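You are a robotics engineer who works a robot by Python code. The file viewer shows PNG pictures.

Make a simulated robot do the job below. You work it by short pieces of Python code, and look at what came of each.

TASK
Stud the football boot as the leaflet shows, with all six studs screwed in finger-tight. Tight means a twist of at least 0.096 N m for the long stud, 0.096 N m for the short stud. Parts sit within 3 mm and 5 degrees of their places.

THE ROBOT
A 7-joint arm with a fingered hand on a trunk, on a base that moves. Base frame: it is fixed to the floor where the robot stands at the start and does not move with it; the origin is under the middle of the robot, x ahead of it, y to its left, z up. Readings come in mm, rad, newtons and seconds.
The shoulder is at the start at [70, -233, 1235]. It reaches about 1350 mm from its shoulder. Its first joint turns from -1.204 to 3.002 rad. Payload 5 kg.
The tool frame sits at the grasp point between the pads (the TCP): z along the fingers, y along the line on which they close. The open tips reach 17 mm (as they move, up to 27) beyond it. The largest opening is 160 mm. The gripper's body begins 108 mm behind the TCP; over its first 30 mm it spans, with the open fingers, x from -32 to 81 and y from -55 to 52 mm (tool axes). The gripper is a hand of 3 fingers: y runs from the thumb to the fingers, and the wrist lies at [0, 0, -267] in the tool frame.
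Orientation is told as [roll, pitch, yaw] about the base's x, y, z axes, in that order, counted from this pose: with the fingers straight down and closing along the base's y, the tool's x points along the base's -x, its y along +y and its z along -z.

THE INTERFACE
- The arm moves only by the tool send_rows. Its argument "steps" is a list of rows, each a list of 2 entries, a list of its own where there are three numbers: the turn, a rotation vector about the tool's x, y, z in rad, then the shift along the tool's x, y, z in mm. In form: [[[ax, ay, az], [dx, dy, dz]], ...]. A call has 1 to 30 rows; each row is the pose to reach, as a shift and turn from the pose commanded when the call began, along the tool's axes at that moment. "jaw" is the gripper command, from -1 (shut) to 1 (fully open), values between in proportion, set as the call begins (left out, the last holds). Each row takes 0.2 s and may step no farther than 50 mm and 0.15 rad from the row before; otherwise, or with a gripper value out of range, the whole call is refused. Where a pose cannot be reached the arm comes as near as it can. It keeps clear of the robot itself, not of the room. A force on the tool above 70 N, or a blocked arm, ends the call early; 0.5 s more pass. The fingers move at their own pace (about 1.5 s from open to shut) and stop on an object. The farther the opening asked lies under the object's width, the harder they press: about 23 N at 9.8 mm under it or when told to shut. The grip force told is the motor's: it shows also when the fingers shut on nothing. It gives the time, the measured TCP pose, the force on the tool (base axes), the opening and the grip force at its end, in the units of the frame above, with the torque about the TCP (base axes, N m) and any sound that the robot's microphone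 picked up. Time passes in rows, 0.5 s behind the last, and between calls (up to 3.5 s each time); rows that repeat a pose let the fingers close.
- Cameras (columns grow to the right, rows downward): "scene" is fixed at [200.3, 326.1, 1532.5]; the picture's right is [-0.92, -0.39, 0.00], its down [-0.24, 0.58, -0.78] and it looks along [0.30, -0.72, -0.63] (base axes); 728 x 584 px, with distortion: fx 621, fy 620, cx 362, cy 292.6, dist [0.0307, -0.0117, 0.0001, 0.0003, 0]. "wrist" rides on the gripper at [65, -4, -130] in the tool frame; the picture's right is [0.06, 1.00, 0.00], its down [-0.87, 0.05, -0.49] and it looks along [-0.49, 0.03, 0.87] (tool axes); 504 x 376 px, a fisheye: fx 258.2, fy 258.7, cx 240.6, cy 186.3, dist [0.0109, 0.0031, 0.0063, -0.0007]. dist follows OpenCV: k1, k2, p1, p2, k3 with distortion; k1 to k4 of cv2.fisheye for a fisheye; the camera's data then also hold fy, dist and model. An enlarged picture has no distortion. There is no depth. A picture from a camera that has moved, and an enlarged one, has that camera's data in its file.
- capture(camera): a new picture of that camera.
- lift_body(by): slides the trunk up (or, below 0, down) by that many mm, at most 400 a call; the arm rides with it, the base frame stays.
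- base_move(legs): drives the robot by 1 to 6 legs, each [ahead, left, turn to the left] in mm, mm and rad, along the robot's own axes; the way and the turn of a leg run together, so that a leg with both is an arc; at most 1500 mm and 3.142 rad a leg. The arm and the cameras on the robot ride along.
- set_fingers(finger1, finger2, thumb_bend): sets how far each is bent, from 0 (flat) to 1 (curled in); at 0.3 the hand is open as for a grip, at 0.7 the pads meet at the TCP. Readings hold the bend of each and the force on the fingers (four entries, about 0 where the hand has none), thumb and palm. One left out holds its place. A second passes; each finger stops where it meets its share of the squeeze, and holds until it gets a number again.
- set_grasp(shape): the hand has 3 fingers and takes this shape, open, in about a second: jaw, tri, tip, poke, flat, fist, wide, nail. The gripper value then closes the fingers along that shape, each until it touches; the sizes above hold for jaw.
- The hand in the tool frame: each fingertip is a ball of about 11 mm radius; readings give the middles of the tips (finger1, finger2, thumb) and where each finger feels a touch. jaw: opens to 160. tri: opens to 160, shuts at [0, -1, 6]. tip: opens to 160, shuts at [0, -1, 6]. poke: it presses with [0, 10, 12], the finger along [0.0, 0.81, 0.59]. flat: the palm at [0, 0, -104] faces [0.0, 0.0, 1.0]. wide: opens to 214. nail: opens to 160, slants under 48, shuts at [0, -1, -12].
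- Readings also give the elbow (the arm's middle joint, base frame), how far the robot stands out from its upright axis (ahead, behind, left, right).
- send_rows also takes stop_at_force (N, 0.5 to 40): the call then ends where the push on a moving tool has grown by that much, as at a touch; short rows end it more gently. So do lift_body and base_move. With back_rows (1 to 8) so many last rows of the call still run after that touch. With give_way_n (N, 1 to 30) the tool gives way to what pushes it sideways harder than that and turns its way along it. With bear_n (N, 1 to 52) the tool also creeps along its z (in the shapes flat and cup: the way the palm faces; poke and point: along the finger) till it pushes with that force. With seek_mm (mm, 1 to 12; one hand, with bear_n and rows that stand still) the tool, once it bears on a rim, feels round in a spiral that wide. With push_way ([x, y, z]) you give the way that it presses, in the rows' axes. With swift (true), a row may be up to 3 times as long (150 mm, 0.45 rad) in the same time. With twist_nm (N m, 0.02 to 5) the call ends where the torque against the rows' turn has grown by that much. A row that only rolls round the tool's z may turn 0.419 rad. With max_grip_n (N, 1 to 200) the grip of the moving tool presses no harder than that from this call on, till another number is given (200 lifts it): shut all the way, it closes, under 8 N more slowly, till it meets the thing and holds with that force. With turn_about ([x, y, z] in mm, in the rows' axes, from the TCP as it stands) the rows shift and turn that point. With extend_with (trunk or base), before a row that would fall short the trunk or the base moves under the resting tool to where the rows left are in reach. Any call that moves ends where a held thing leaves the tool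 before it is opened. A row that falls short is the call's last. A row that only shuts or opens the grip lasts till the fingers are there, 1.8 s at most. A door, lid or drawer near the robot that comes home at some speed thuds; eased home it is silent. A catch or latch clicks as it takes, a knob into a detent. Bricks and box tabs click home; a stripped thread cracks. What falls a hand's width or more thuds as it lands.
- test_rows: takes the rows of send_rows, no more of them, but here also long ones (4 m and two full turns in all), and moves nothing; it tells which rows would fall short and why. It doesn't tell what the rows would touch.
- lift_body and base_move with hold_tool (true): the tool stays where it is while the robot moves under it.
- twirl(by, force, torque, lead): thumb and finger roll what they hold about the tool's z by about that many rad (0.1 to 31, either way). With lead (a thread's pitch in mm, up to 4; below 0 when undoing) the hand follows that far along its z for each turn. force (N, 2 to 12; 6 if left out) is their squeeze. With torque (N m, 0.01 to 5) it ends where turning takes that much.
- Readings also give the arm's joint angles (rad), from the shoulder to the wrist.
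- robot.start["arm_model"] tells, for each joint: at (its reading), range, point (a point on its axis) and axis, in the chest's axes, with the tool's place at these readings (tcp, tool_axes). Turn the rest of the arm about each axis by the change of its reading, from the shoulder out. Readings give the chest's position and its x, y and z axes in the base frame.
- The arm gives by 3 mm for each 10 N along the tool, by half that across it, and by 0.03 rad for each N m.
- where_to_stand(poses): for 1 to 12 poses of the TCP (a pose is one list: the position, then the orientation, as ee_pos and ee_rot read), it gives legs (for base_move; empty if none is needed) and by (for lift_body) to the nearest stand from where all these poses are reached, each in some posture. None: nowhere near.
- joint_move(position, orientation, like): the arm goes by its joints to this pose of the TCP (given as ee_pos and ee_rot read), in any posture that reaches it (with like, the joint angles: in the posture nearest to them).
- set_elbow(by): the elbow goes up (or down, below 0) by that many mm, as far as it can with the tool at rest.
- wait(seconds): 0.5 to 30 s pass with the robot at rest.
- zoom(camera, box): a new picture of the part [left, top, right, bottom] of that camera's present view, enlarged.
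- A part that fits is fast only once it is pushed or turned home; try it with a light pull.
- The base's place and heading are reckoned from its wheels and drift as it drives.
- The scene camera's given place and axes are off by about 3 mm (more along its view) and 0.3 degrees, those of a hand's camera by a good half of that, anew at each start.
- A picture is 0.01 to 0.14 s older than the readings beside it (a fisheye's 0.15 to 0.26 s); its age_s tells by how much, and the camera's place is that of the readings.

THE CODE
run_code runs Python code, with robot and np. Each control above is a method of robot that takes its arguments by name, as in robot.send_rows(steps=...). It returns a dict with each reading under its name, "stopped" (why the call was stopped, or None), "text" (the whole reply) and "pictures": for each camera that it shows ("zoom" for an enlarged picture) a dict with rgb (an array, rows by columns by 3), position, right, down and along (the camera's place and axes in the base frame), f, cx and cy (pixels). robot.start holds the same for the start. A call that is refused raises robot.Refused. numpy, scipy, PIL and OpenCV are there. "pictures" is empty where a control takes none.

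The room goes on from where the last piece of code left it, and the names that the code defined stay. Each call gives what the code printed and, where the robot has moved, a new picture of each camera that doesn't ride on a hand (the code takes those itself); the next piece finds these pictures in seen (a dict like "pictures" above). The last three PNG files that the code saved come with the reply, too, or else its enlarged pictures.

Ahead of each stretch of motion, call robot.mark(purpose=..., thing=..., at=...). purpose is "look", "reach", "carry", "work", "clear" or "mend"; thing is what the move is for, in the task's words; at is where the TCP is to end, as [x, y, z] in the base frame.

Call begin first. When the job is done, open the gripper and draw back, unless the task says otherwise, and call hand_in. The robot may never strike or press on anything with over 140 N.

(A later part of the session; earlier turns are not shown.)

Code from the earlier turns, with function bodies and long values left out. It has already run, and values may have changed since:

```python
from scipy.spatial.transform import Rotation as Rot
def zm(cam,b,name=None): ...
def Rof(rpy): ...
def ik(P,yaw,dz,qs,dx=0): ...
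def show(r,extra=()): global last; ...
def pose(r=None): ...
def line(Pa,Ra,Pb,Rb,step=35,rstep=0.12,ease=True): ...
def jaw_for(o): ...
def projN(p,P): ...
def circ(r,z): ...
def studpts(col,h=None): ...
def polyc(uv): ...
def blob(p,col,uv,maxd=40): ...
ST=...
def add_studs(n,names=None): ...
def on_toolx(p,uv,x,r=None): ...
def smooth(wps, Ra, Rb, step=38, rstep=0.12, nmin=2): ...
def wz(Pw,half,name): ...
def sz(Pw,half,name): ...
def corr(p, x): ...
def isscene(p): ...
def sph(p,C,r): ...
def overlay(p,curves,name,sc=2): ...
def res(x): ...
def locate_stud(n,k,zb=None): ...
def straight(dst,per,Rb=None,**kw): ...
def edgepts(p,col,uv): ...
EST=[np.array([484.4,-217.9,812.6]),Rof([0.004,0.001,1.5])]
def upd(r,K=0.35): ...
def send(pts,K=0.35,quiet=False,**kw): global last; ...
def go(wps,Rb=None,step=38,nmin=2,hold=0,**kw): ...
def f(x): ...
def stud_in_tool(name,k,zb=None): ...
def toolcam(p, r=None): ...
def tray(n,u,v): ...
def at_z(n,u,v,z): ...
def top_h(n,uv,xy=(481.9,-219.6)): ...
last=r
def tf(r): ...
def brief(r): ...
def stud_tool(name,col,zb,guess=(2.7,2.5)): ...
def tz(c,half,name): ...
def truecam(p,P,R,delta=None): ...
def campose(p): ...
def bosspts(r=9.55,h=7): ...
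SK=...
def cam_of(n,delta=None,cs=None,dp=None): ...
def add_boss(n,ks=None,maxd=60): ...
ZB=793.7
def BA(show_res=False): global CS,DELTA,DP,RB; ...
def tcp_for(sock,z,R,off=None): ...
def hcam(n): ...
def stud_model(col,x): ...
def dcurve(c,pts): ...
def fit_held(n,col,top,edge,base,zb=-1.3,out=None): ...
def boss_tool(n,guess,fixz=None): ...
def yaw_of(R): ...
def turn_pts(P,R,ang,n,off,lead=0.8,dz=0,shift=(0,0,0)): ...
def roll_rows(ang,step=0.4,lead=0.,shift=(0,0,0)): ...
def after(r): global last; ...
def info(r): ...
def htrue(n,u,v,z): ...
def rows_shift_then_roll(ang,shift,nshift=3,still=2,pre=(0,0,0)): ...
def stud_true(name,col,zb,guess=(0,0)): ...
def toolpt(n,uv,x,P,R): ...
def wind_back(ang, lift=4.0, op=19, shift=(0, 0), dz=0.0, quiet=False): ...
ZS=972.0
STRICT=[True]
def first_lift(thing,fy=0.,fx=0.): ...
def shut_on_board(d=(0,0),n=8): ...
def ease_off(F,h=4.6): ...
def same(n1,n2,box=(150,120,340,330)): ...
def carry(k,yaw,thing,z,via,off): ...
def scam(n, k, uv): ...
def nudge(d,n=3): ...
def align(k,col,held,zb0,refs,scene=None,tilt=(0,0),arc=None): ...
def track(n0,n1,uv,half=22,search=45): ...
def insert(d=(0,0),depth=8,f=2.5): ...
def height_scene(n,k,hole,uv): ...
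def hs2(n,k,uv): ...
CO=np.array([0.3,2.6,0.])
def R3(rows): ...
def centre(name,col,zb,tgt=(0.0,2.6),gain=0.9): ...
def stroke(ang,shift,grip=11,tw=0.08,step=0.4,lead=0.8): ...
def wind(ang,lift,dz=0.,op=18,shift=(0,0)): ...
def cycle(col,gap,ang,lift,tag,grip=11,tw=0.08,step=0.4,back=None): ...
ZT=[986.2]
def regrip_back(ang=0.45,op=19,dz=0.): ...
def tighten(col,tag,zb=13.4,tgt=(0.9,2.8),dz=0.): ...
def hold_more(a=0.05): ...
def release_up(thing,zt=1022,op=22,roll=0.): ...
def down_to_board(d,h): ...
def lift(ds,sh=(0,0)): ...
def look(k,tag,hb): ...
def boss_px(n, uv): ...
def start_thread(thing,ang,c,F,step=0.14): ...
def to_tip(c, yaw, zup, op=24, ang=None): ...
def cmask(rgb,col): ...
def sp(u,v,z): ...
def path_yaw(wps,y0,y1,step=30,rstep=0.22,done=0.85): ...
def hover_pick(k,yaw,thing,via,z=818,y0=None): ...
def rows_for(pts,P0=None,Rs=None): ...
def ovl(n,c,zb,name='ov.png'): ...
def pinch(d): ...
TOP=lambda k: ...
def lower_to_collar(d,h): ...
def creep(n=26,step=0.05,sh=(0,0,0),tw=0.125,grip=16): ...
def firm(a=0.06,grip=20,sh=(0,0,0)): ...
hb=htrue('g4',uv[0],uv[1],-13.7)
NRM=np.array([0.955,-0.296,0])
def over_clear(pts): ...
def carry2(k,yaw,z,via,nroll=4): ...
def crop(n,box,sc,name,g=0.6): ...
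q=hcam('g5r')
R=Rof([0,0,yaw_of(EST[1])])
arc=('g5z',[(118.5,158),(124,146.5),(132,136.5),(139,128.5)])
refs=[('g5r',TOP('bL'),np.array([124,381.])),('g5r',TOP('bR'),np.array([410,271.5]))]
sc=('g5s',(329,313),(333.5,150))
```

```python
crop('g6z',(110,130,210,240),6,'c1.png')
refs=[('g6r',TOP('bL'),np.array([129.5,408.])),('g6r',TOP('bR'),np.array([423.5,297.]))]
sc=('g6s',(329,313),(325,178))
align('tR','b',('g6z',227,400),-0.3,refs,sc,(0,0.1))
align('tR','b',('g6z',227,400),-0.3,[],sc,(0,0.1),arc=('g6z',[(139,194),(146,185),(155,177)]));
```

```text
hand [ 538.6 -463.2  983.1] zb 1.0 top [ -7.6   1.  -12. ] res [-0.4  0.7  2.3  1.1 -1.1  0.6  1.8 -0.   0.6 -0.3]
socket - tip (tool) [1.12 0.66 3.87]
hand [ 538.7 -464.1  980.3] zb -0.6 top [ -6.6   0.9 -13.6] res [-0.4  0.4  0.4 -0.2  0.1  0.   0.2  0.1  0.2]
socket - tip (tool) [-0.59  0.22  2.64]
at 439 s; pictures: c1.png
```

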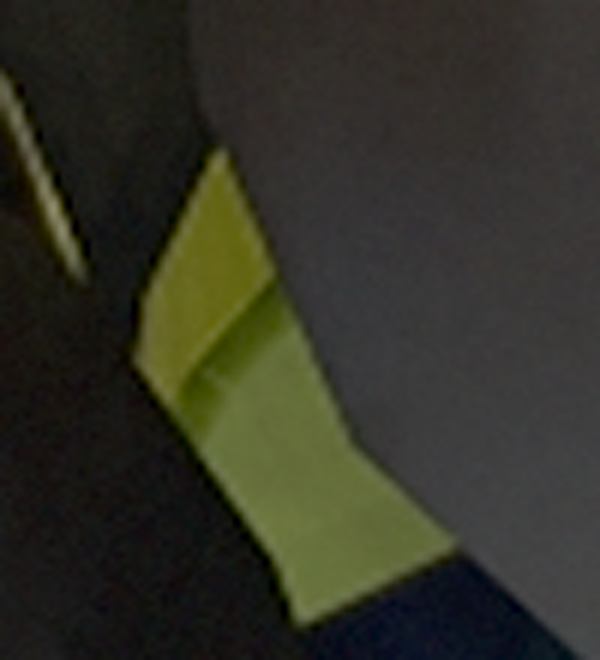

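```python
r=insert((0.35,0.5),depth=8.5)
tz([-45,0,0],62,'g7r');tz([hb[0]+4,hb[1],0],26,'g7z');sz(np.array(SK['tR'])+[0,0,10],25,'g7s')
```

```text
441.3 stopped in row 9: the force on the tool changed by as much as was asked; the commanded pose now lies on the row's line, as far along as the tool got pos [538.8, -465.0, 975.0] Ftool [-0.63 -2.3  -0.  ] open 3.6 grip 9.6 [0.1, 7.2, 0.1, 0.0, 9.3, 0.0] 
  tips [[14.3, 4.5, -14.4], [-14.2, 15.9, -11.4], [0.2, -16.1, -12.4]] touch [None, [-9.2, 8.8, -2.8], [-5.8, -8.0, -3.9]]
  rot [0.0, 0.002, 2.296] tq [0.0, 0.0, 0.03] q [-0.344, 2.314, 0.188, 1.752, -1.173, 0.623, -1.775] []
at 441 s; pictures: scene, g7r.png, g7z.png, g7s.png
```

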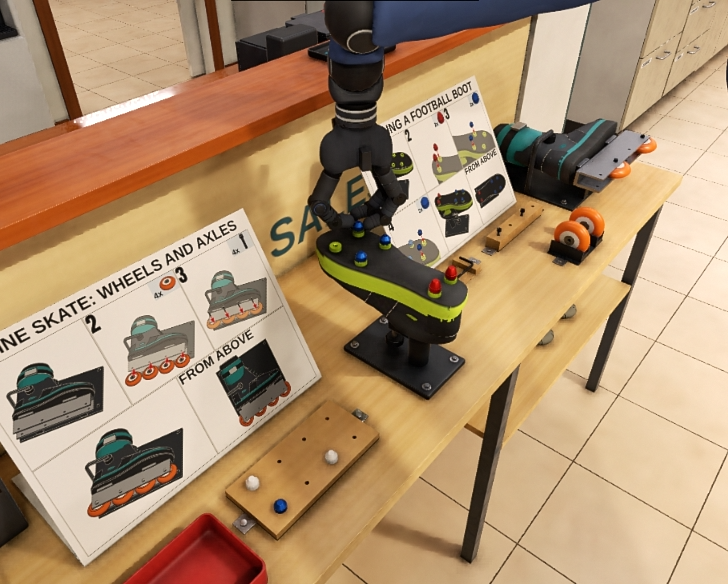

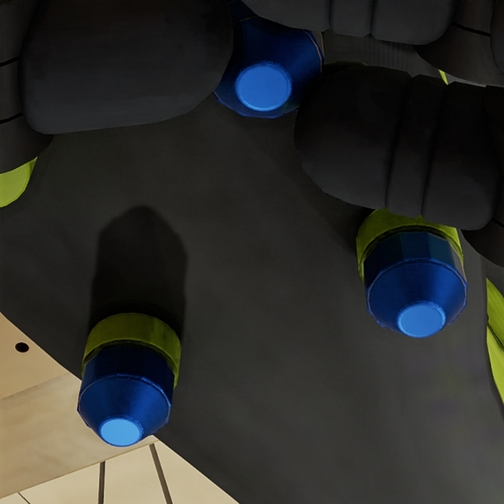

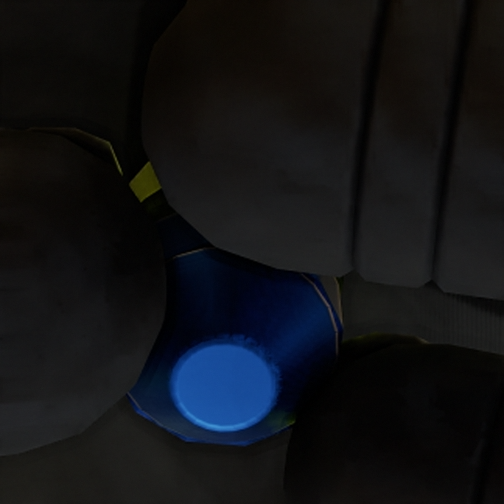

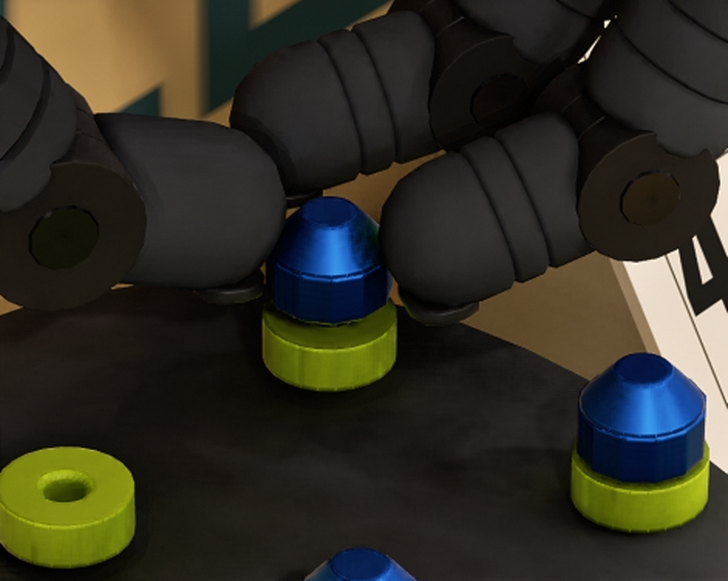

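```python
print(hs2('g7s','tR',(328,211)),htrue('g7z',224,386,-12.7))
r=start_thread('short blue stud, right toe socket',0.4,(-6.5,0.7),tf(last))
tz([hb[0]+4,hb[1],0],26,'g8z');sz(np.array(SK['tR'])+[0,0,10],25,'g8s')
```

```text
(np.float64(16.98), 0.09) [ -6.025   0.675 -12.7  ]
442.7 None pos [536.8, -466.8, 975.0] Ftool [ 2.59  2.34 -2.8 ] open 3.9 grip 9.8 [0.0, 9.6, 0.0, 0.0, 7.6, 0.1] 
  tips [[14.3, 4.5, -14.4], [-14.4, 18.0, -11.5], [-0.1, -15.3, -12.6]] touch [None, [-9.3, 9.5, -1.8], [-6.2, -7.3, -4.5]]
  rot [-0.002, 0.002, 1.895] tq [0.03, 0.04, 0.02] q [-0.351, 2.285, 0.227, 1.751, -1.216, 0.6, -1.389] []
at 443 s; pictures: scene, g8z.png, g8s.png
```

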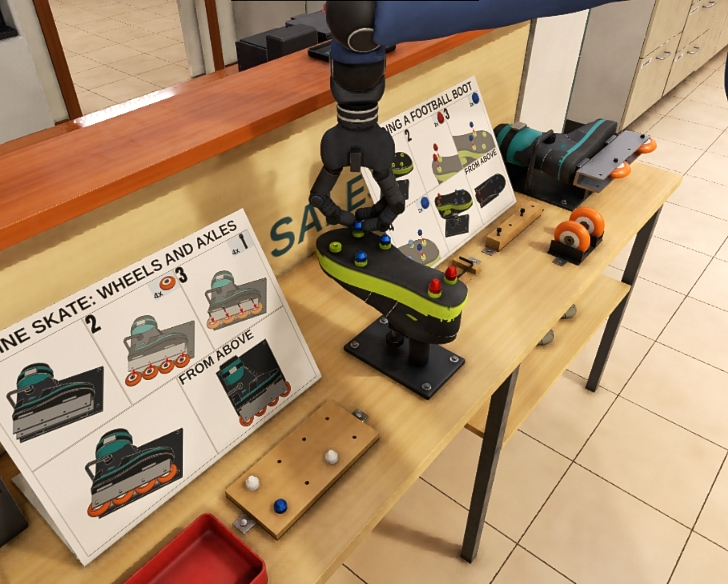

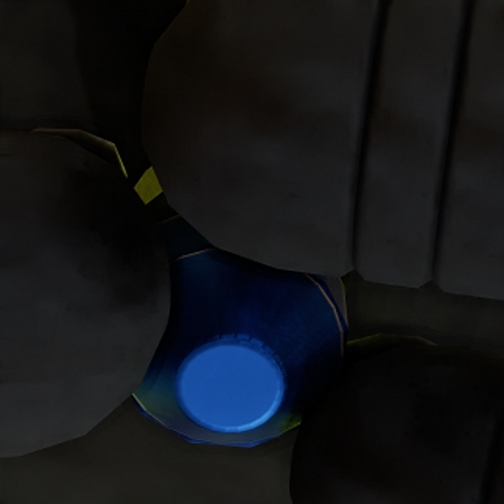

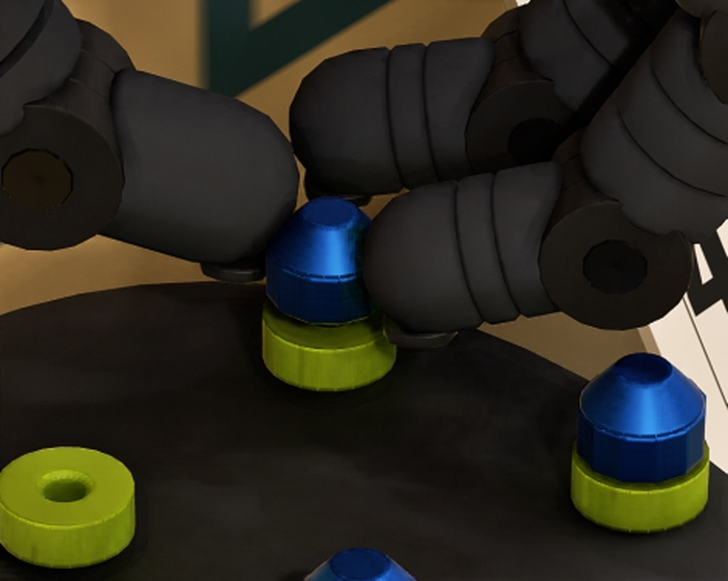

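```python
def to_tip0(c,zup,op=24):
    P,R=EST;d=np.array(c,float)-CO[:2];h=zup-P[2]
    rows=[[[0,0,0],[0,0,0]],[[0,0,0],[d[0]*0.15,0,-h*0.3]],[[0,0,0],[d[0]*0.7,d[1]*0.6,-h*0.75]],[[0,0,0],[d[0],d[1],-h]]]
    print(over_clear([(P+R@np.array(b),R) for a,b in rows]).round(0))
    r=robot.send_rows(steps=R3(rows),jaw=jaw_for(op));after(r);info(r)
    r=robot.set_grasp(shape='tip');after(r);return r
robot.mark(purpose='reach',thing='short blue stud, right toe socket (fingertip grip for screwing)',at=[535.,-459.,986.5])
r=to_tip0((-5.8,1.5),1015);info(r)
STRICT[0]=False
tz([4,2,25],60,'g9');sz(np.array(SK['tR'])+[0,0,10],25,'g9s')
c,a=stud_true('g9','b',EST[0][2]-ZS-3.0,(0,2.6));print(c,a)
zm('scene',[270,30,450,200],'g9o')
```

```text
[27. 15. 12. 13.]
445.4 None pos [536.0, -458.6, 1015.5] Ftool [-0.31 -0.32 -1.3 ] open 22.7 grip 0.1 [0.0, 0.0, 0.1, 0.0, 0.0, 0.0] 
  tips [[15.0, 22.2, -11.8], [-14.8, 23.3, -11.4], [0.5, -24.5, -13.8]] touch None
  rot [-0.004, 0.004, 1.897] tq [-0.04, -0.02, -0.01] q [-0.314, 2.321, 0.232, 1.735, -1.248, 0.653, -1.405] []
446.3 None pos [535.7, -458.4, 1015.4] Ftool [-0.95  0.    1.2 ] open 152.2 grip 0.0 [0.0, 0.0, 0.0, 0.0, 0.0, 0.0] 
  tips [[14.9, 84.8, 6.5], [-14.4, 84.9, 7.6], [-0.1, -86.8, 7.0]] touch None
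  rot [-0.004, 0.004, 1.897] tq [-0.01, 0.0, -0.02] q [-0.314, 2.321, 0.232, 1.735, -1.248, 0.653, -1.405] []
[1.107 3.751] 0.9825073587712204
at 446 s; pictures: scene, g9.png, g9s.png, g9o.png
```

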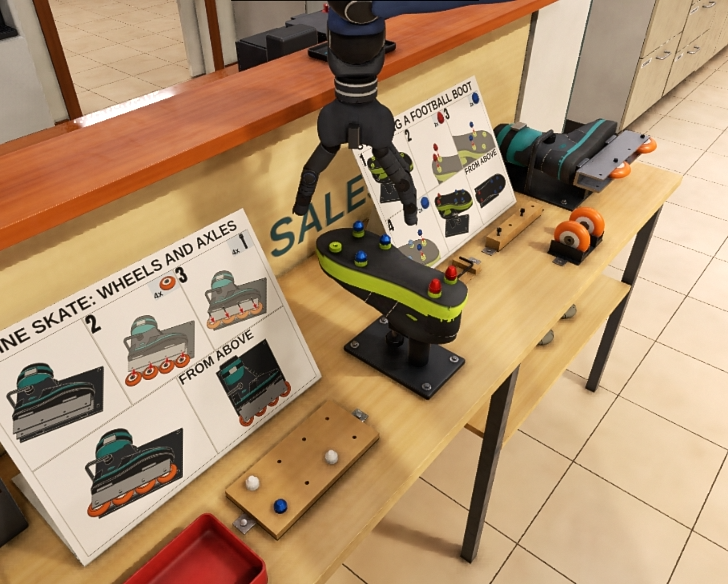

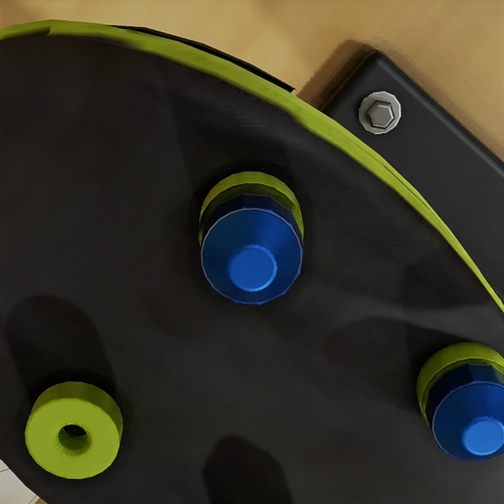

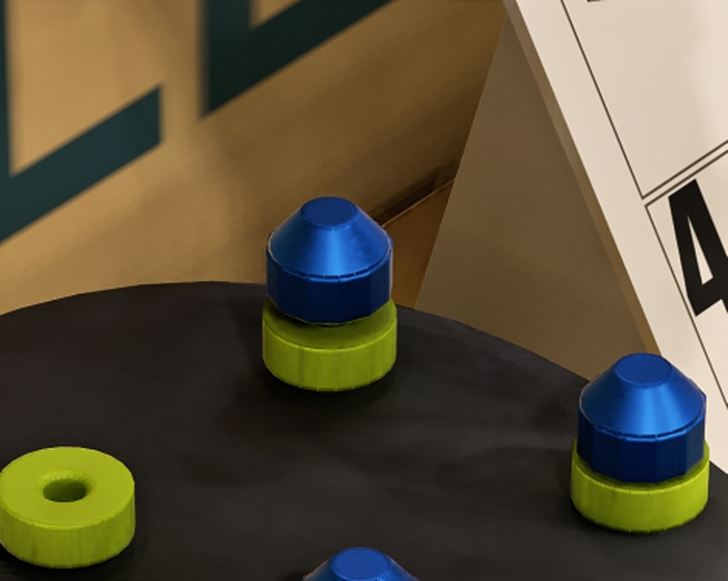

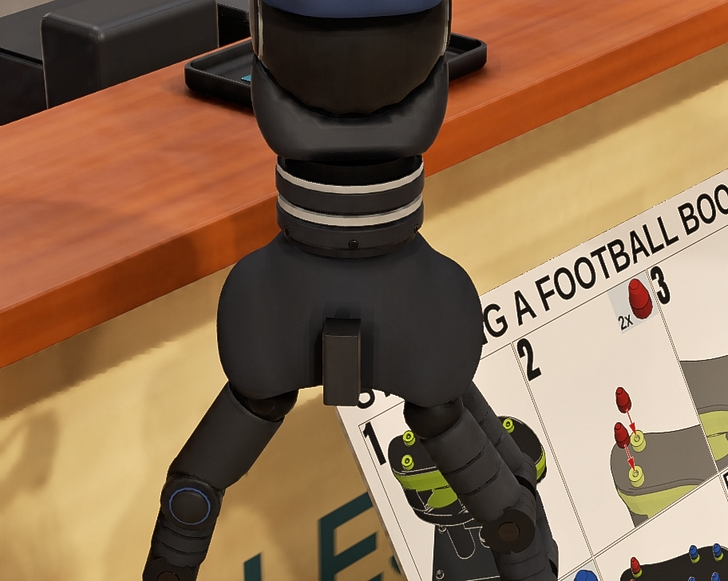

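```python
def lower_roll(d,h,ang):
    S=(0.01,0.04,0.09,0.2,0.42,0.68,0.86,0.93,0.97,1.,1.);A=(0,0,0,0,0,0,0.08,0.32,0.62,0.88,1.)
    rows=[[[0,0,-ang*a],[d[0]*min(1,(i+1)/3),d[1]*min(1,(i+1)/3),h*s]] for i,(s,a) in enumerate(zip(S,A))]
    P,R=EST;print(over_clear([(P+R@np.array(b),R@Rot.from_rotvec(a).as_matrix()) for a,b in rows]).round(0))
    r=robot.send_rows(steps=R3(rows),jaw=jaw_for(18),swift=True,turn_about=[float(v) for v in CO]);after(r);info(r);return r
r=lower_roll(c-[0,2.6],EST[0][2]-986.8,1.2)
sh=centre('g10','b',EST[0][2]-ZS-3.2);print(sh)
zm('scene',[270,60,450,260],'g10o');sz(np.array(SK['tR'])+[0,0,10],25,'g10s')
```

```text
[14. 14. 14. 14. 14. 14. 11. 13. 14. 15. 15.]
451.8 None pos [532.6, -459.6, 987.1] Ftool [ 0.14 -1.31  0.1 ] open 17.6 grip 0.1 [0.1, 0.0, 0.1, 0.1, 0.0, 0.1] 
  tips [[15.2, 18.6, 6.0], [-15.2, 19.3, 6.2], [-0.1, -20.4, 5.1]] touch None
  rot [0.004, 0.009, 3.098] tq [-0.04, -0.01, -0.01] q [-0.298, 2.388, 0.093, 1.78, -1.063, 0.675, -2.531] []
  stud in tool [-0.57  0.39] 0.94
[-0.511 -1.993  0.   ]
at 452 s; pictures: scene, g10.png, g10o.png, g10s.png
```

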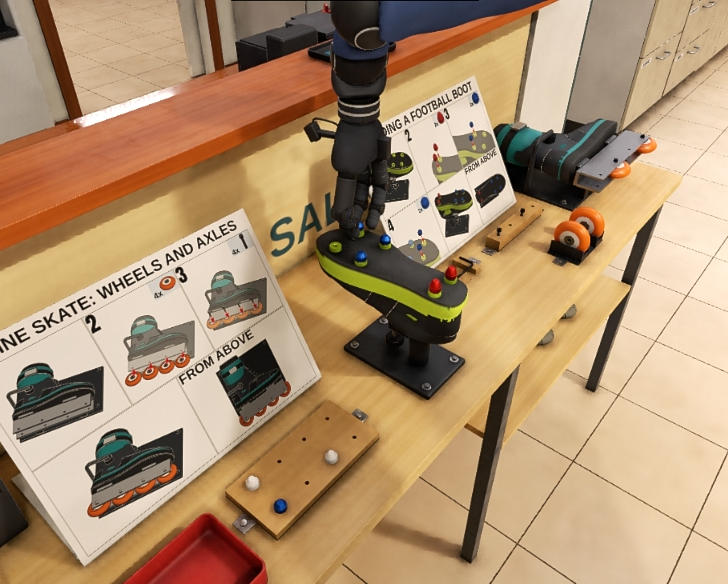

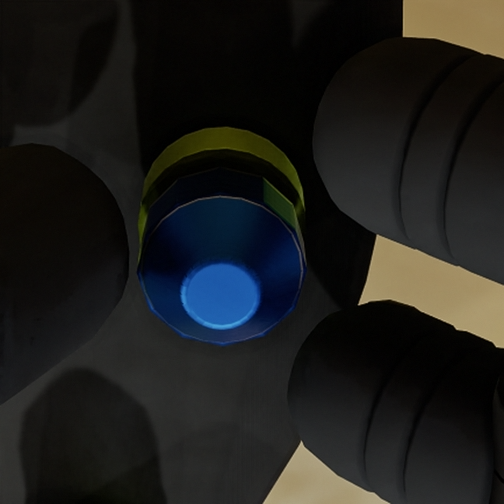

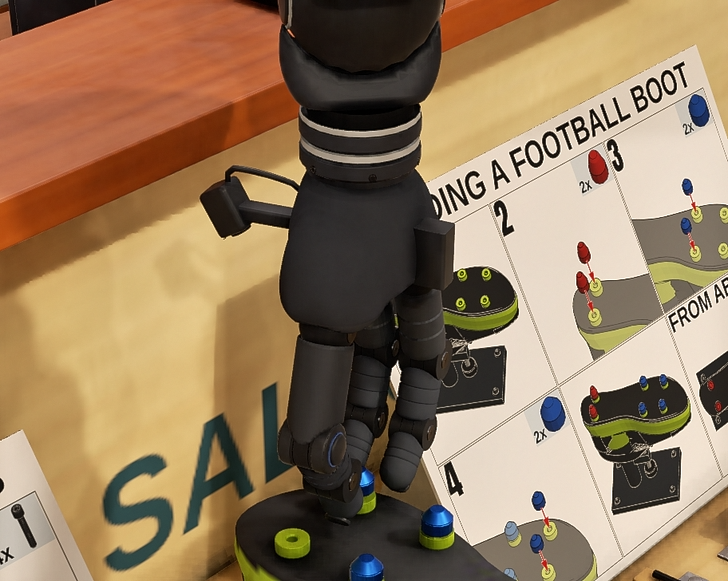

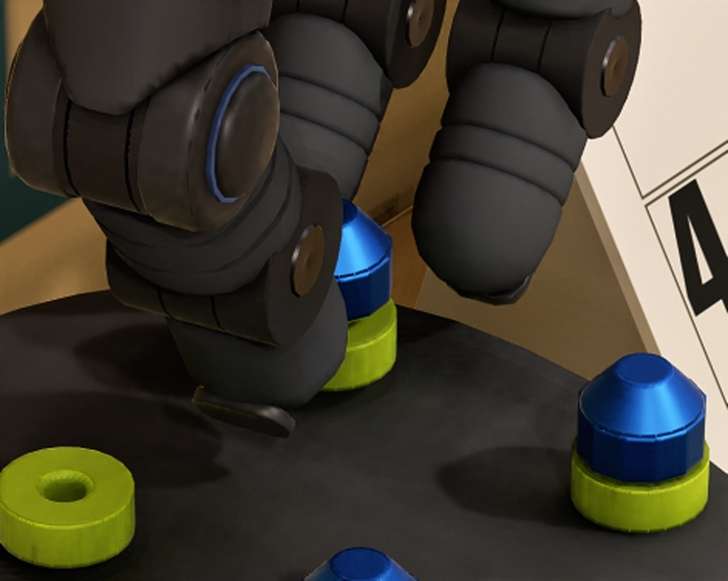

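```python
robot.mark(purpose='work',thing='screw in the short blue stud, right toe socket',at=[534.,-459.,986.])
sh[2]=0.3
r=stroke(5.25,sh)
sz(np.array(SK['tR'])+[0,0,10],25,'g11s')
```

```text
455.8 None pos [530.7, -459.6, 986.3] Ftool [ 1.    0.06 -0.8 ] open 4.8 grip 8.2 [8.1, 7.1, 0.0, 0.0, 8.4, 0.0] 
  tips [[15.3, 11.0, 6.3], [-14.8, 10.8, 7.5], [-0.2, -15.1, 3.8]] touch [[8.4, 7.1, 6.5], [-7.8, 7.8, 6.9], [0.8, -5.2, 4.0]]
  rot [0.004, -0.002, -2.156] tq [-0.03, -0.02, 0.01] q [-0.36, 2.225, 0.328, 1.758, -1.332, 0.562, 2.644] []
at 456 s; pictures: scene, g11s.png
```

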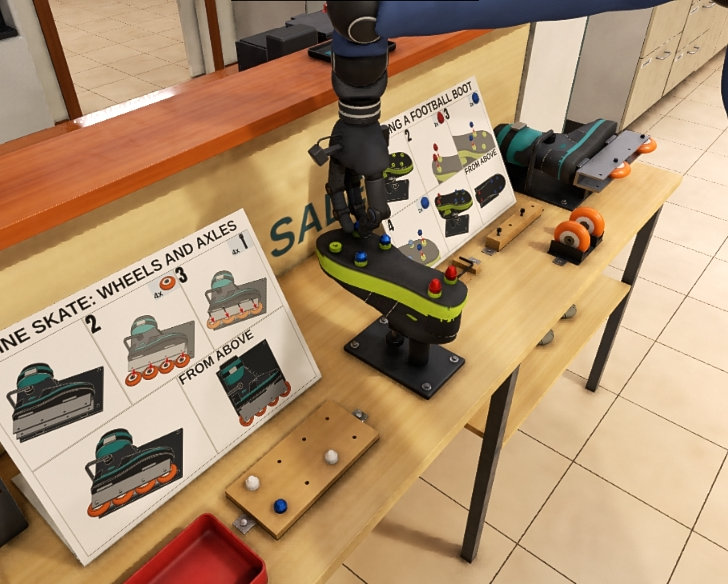

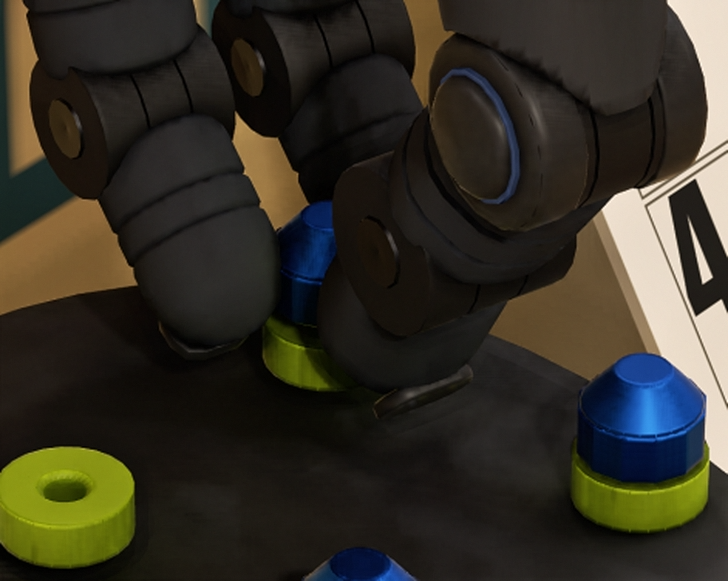

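```python
ZT[0]=986.3
for i,g in enumerate((2.7,2.0,1.4)):
    r=cycle('b',g,5.25,2.5,'g12_%d'%i)
    if r['stopped']: break
sz(np.array(SK['tR'])+[0,0,10],25,'g12s')
```

```text
461.4 back None [533.8, -457.1, 986.6] [0.002, 0.003, 3.096] [0.0, 0.0, 0.0, 0.0, 0.0, 0.1] [-0.288, 2.527, -0.075, 1.806, -0.813, 0.749, -2.431]
  stud in tool [-0.76  3.83] 0.92
465.4 None pos [530.7, -459.9, 985.2] Ftool [ 8.13 -0.92 -0.28] open 1.3 grip 10.9 [12.8, 5.5, 0.1, 0.0, 11.3, 0.1] 
  tips [[14.4, 10.4, 6.5], [-15.0, 10.7, 5.7], [-0.6, -13.5, 5.0]] touch [[8.7, 7.1, 7.5], [-7.7, 5.7, 5.6], [0.1, -5.2, 4.8]]
  rot [0.0, 0.003, -2.153] tq [0.05, -0.02, 0.07] q [-0.347, 2.246, 0.291, 1.759, -1.297, 0.583, 2.646] []
470.8 back None [531.6, -459.3, 985.3] [-0.001, 0.002, 3.1] [0.0, 0.1, 0.1, 0.0, 0.1, 0.0] [-0.284, 2.531, -0.084, 1.806, -0.806, 0.754, -2.436]
  stud in tool [1.56 0.68] 0.95
474.8 None pos [529.9, -461.1, 984.4] Ftool [-3.96 -1.08 -1.01] open 4.7 grip 11.3 [6.8, 8.6, 0.1, 0.0, 10.0, 0.0] 
  tips [[14.8, 10.8, 6.0], [-15.5, 8.8, 4.7], [-0.8, -13.6, 4.9]] touch [[8.0, 8.9, 6.3], [-8.5, 6.2, 4.1], [1.1, -5.6, 4.6]]
  rot [0.003, 0.002, -2.159] tq [-0.03, 0.03, -0.04] q [-0.346, 2.25, 0.288, 1.761, -1.292, 0.583, 2.656] []
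479.9 back None [533.1, -456.8, 986.3] [0.0, 0.004, 3.096] [0.1, 0.1, 0.0, 0.0, 0.0, 0.0] [-0.286, 2.529, -0.075, 1.805, -0.815, 0.752, -2.433]
  stud in tool [0.09 2.75] 0.92
484.4 None pos [530.7, -460.0, 986.4] Ftool [ 1.52 -2.79 -2.4 ] open 5.7 grip 11.2 [7.2, 5.7, 0.1, 0.1, 10.0, 0.1] 
  tips [[15.3, 11.5, 5.5], [-14.9, 11.0, 6.0], [0.8, -14.8, 3.2]] touch [[7.3, 7.4, 6.2], [-8.5, 6.3, 6.3], [0.7, -6.0, 3.4]]
  rot [0.003, 0.004, -2.156] tq [0.0, -0.04, -0.03] q [-0.349, 2.241, 0.298, 1.758, -1.302, 0.579, 2.648] []
at 484 s; pictures: scene, g12_1.png, g12_2.png, g12s.png
```

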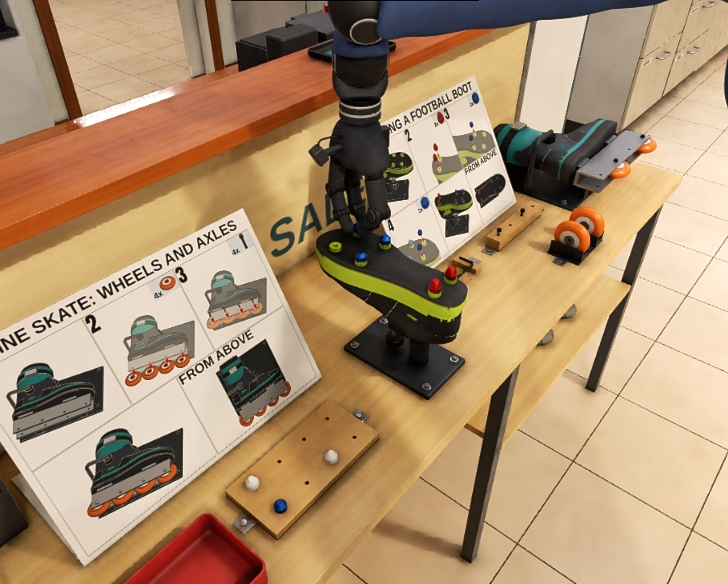

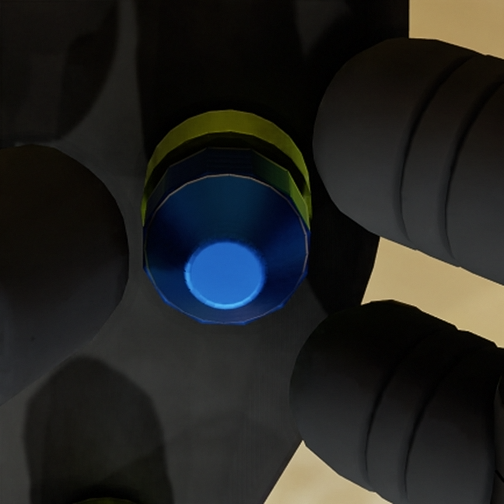

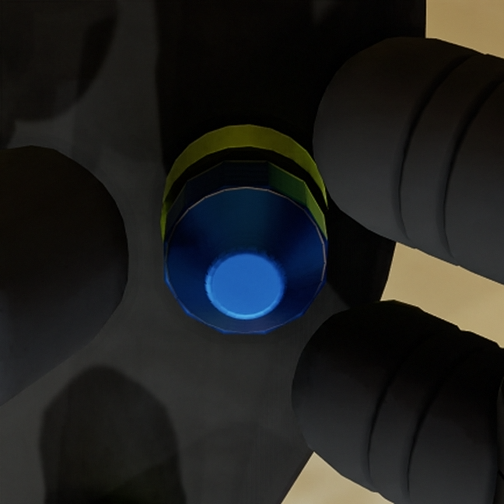

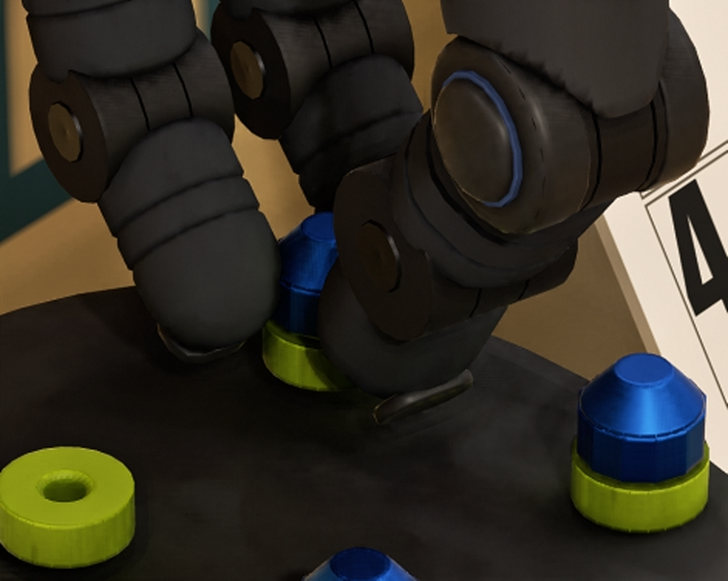

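```python
r=wind(5.25,2.5,dz=0.0)
sh=centre('g13','b',985.8-ZS-0.7,tgt=(0.5,2.7));sh[2]=np.clip(EST[0][2]-985.8,-0.8,0.8)
r=stroke(4.2,sh,grip=11,tw=0.07)
tips=np.array(r['fingertips'])
if not r['stopped'] and abs(tips[0,1]-tips[1,1])<3.5:
    F=tf(r);s=np.r_[np.clip(F[:2]*0.16,-1,1),np.clip(EST[0][2]-985.4,-0.6,0.6)]
    r=creep(n=25,step=0.052,sh=s,tw=0.135,grip=18)
sz(np.array(SK['tR'])+[0,0,10],25,'g14s');tz([4,2,0],45,'g14b')
```

```text
489.3 back None [532.8, -458.0, 984.4] [0.006, 0.006, 3.099] [0.0, 0.1, 0.0, 0.0, 0.1, 0.0] [-0.284, 2.525, -0.07, 1.812, -0.822, 0.74, -2.436]
  stud in tool [0.34 2.91] 0.95
493.0 None pos [531.3, -462.3, 985.7] Ftool [-1.52  0.36  0.01] open 6.8 grip 10.3 [5.6, 6.8, 0.0, 0.0, 7.3, 0.0] 
  tips [[15.5, 13.0, 4.8], [-14.4, 9.6, 5.2], [-0.2, -14.7, 3.6]] touch [[7.8, 9.4, 4.5], [-8.1, 6.6, 4.7], [-0.3, -4.7, 5.3]]
  rot [-0.002, -0.004, -1.107] tq [-0.03, 0.01, 0.0] q [-0.349, 2.246, 0.293, 1.752, -1.304, 0.581, 1.588] []
499.1 None pos [530.2, -459.0, 985.1] Ftool [-4.78 -2.34  0.88] open 4.3 grip 17.7 [15.9, 12.5, 0.0, 0.1, 16.1, 0.0] 
  tips [[13.9, 12.5, 5.5], [-15.0, 5.2, 5.4], [-0.5, -13.5, 3.9]] touch [[7.9, 9.1, 5.7], [-8.1, 4.1, 4.5], [1.2, -4.9, 4.9]]
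  rot [0.003, 0.003, -2.4] tq [-0.02, 0.04, 0.14] q [-0.339, 2.265, 0.264, 1.763, -1.265, 0.595, 2.906] []
at 499 s; pictures: scene, g13.png, g14s.png, g14b.png
```

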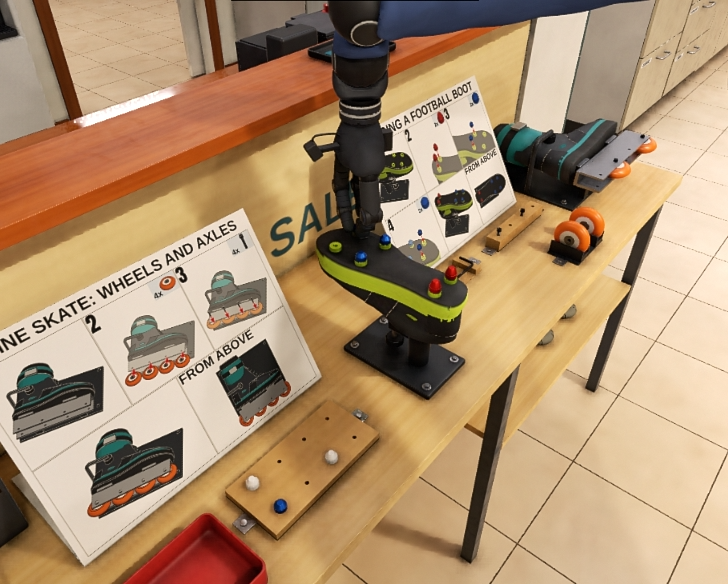

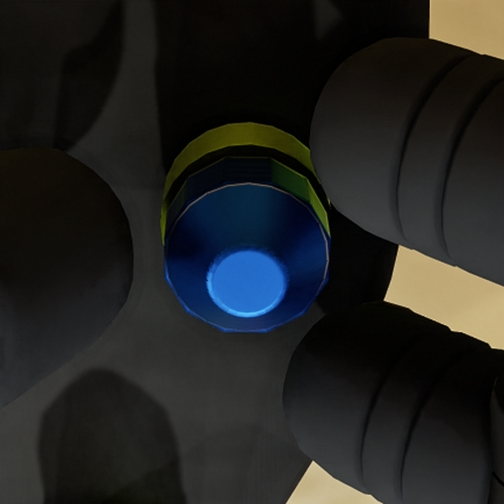

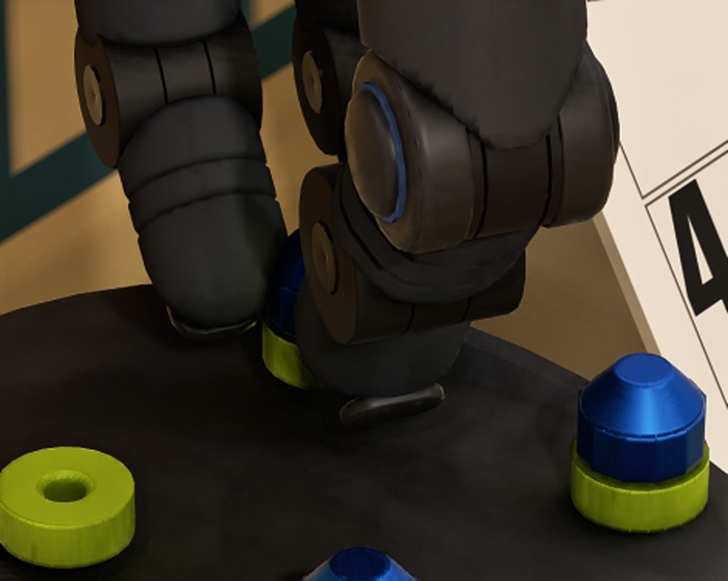

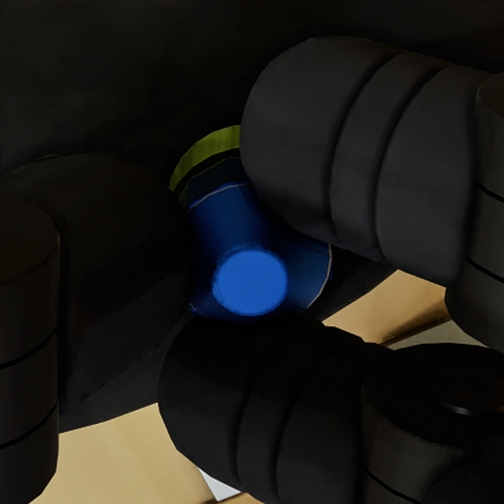

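```python
r=regrip_back(0.75,dz=-0.2)
tz([4,2,0],45,'g15');print(stud_true('g15','b',EST[0][2]-ZS,(0.5,2.6)))
sz(np.array(SK['tR'])+[0,0,10],25,'g15s')
```

```text
502.0 [531.2, -461.8, 985.2] [0.002, 0.0, -1.65] [0.1, 0.0, 0.1, 0.1, 0.0, 0.0]
(array([0.377, 2.336]), np.float64(0.9701712849901991))
at 502 s; pictures: scene, g15.png, g15s.png
```

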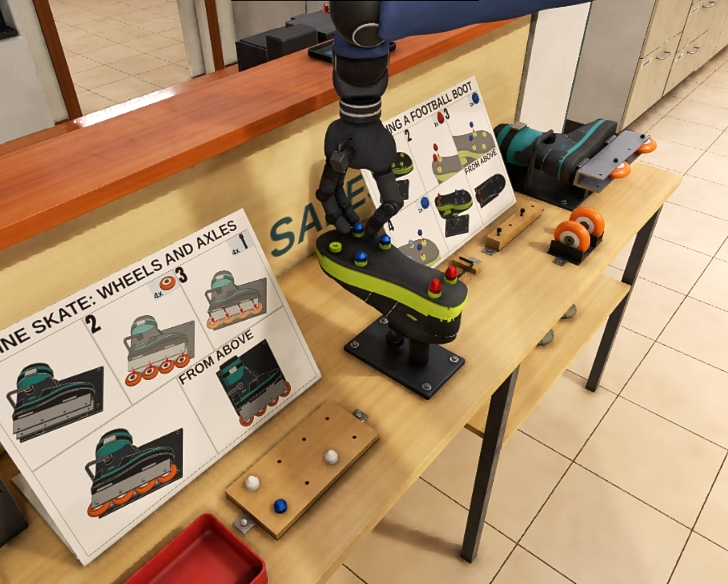

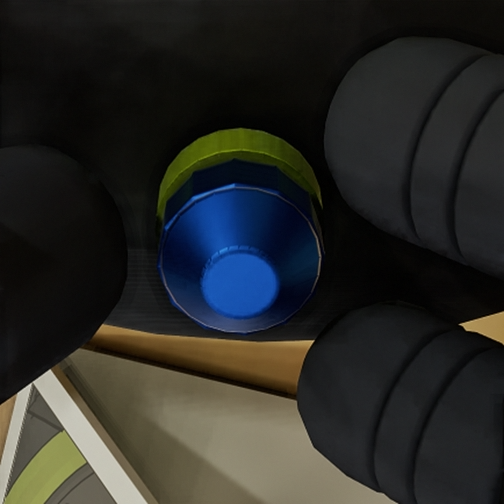

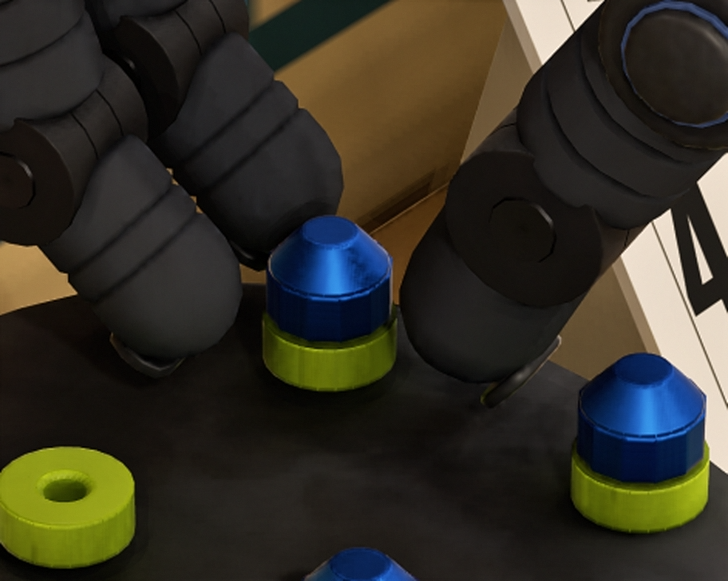

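```python
def tighten(col,tag,zb=13.4,tgt=(0.7,2.8),dz=0.,grip=19,tw=0.14):
    sh=centre(tag,col,zb,tgt=tgt,gain=1.0);sh[2]=dz
    rows=[[[0,0,0],sh]]*5+[[[0,0,0.035*(i+1)],sh] for i in range(14)]
    r=robot.send_rows(steps=R3(rows),jaw=-1,max_grip_n=grip,twist_nm=tw,turn_about=[0.7,3,0]);after(r);info(r);return r
r=tighten('b','g16',zb=13.3,dz=0.1)
sz(np.array(SK['tR'])+[0,0,10],25,'g16s');tz([4,2,0],45,'g16b')
```

```text
stud in tool [0.32 2.34] 0.97
505.8 stopped in row 12: the torque grew by the amount asked; the commanded pose is now the measured one pos [529.0, -461.2, 984.5] Ftool [ 1.62 -1.61  0.1 ] open 4.9 grip 19.1 [19.8, 9.7, 0.0, 0.0, 17.0, 0.1] 
  tips [[15.6, 11.4, 5.9], [-15.5, 8.7, 4.4], [-0.1, -14.3, 4.4]] touch [[8.2, 7.6, 7.2], [-6.4, 7.2, 5.1], [1.2, -5.8, 4.6]]
  rot [-0.002, -0.001, -1.851] tq [0.02, -0.02, 0.11] q [-0.323, 2.299, 0.208, 1.768, -1.21, 0.621, 2.368] []
at 506 s; pictures: scene, g16.png, g16s.png, g16b.png
```

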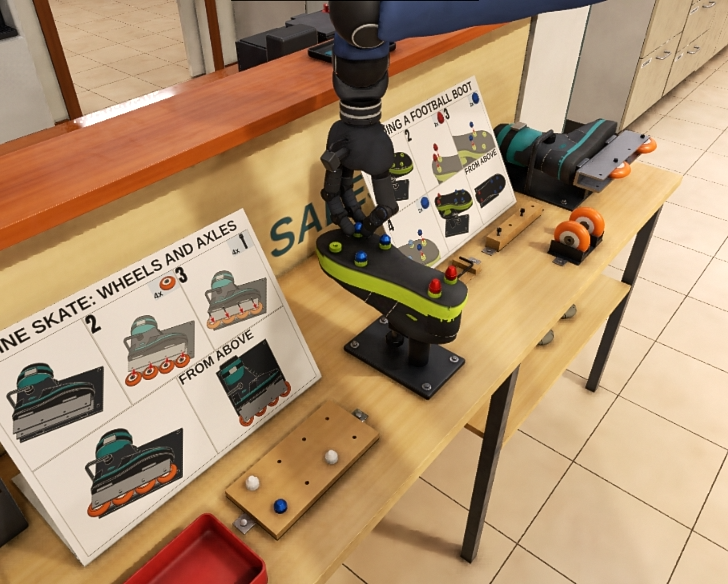

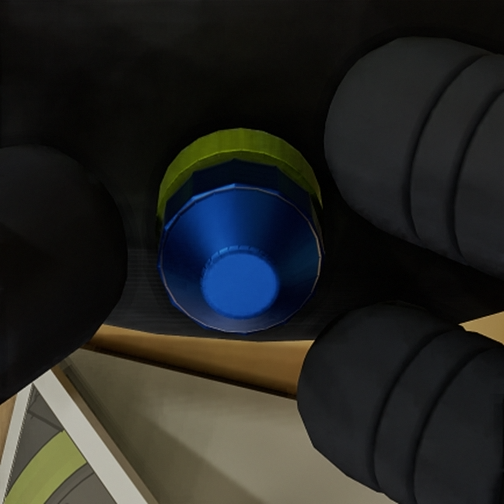

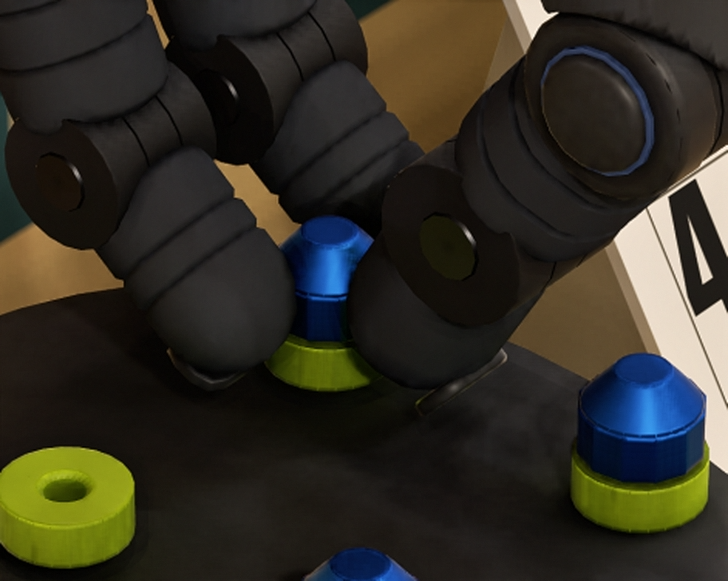

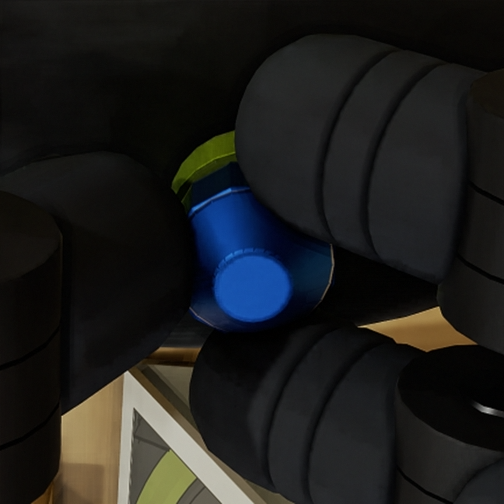

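```python
r=hold_more(0.05)
```

```text
506.6 None pos [529.1, -460.8, 984.2] Ftool [-0.39 -3.23 -1.17] open 5.2 grip 19.2 [21.7, 11.2, 0.1, 0.0, 18.6, 0.0] 
  tips [[14.5, 11.4, 5.3], [-15.5, 8.7, 4.4], [-0.1, -14.3, 4.4]] touch [[9.2, 8.7, 6.9], [-8.4, 7.2, 5.8], [1.3, -4.9, 4.0]]
  rot [0.003, 0.0, -1.901] tq [0.07, -0.03, 0.18] q [-0.325, 2.295, 0.213, 1.77, -1.215, 0.613, 2.421] []
at 507 s; pictures: scene
```

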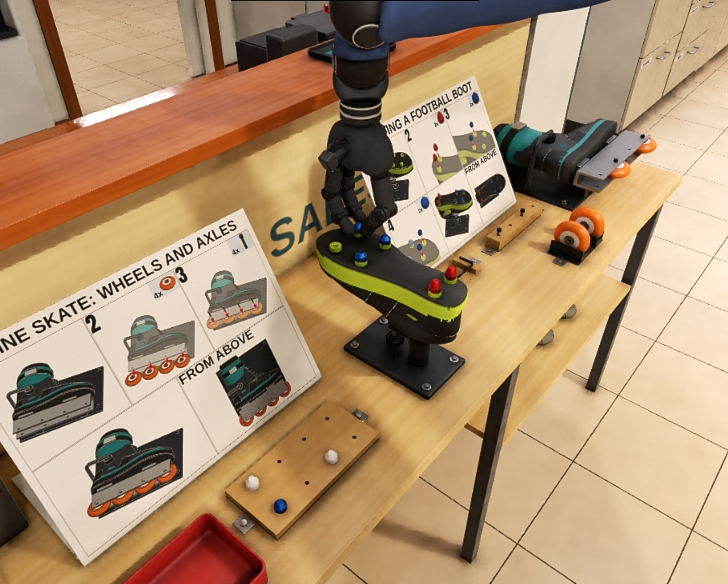

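```python
AL=np.array([0.296,0.955,0])
for z in (800,815,830): print('tray corner',z,(sp(205,513,z)@AL).round(0),(sp(205,513,z)@NRM).round(0),(sp(265,575,z)@AL).round(0),(sp(265,575,z)@NRM).round(0))
print('b4',np.r_[ST['b4'],0]@AL,np.r_[ST['b4'],0]@NRM)
r=release_up('short blue stud, right toe socket',1018,roll=-0.3);info(r)
r=robot.set_grasp(shape='nail');after(r)
sz(np.array(SK['tR'])+[0,0,10],25,'g17s')
r=hover_pick('b4',2.1,'last short blue stud',[[490,-400,1022],[465,-220,1012]])
STRICT[0]=True
tz([-5,0,15],60,'h0');print(stud_true('h0','b',EST[0][2]-ZB,(-7.8,0)),EST[0])
```

```text
tray corner 800 -391.0 -1197.0 -340.0 -1368.0
tray corner 815 -397.0 -1217.0 -346.0 -1391.0
tray corner 830 -404.0 -1238.0 -351.0 -1414.0
b4 84.68460772770682 469.8906741393507
508.7 None pos [530.2, -460.7, 1018.7] Ftool [0.41 0.39 0.7 ] open 22.2 grip 0.0 [0.0, 0.1, 0.1, 0.0, 0.0, 0.0] 
  tips [[14.8, 21.3, 6.9], [-14.6, 22.3, 5.1], [0.2, -22.6, 4.4]] touch None
  rot [-0.001, 0.004, -1.605] tq [-0.01, 0.01, -0.02] q [-0.291, 2.347, 0.182, 1.74, -1.211, 0.684, 2.098] []
25 rows
515.1 None pos [476.0, -65.7, 814.4] Ftool [0.82 0.37 0.61] open 17.9 grip 0.0 [0.1, 0.0, 0.1, 0.0, 0.1, 0.0] 
  tips [[14.9, 18.8, -12.0], [-14.3, 19.6, -11.8], [-0.6, -20.4, -13.3]] touch None
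  rot [-0.002, 0.008, 2.101] tq [-0.01, -0.01, 0.01] q [-0.867, 2.47, 0.859, 2.236, -1.075, 0.274, -0.661] []
(array([-8.412, -1.836]), np.float64(0.8691629729431617)) [477.248 -65.224 816.74 ]
at 515 s; pictures: scene, g17s.png, h0.png
```

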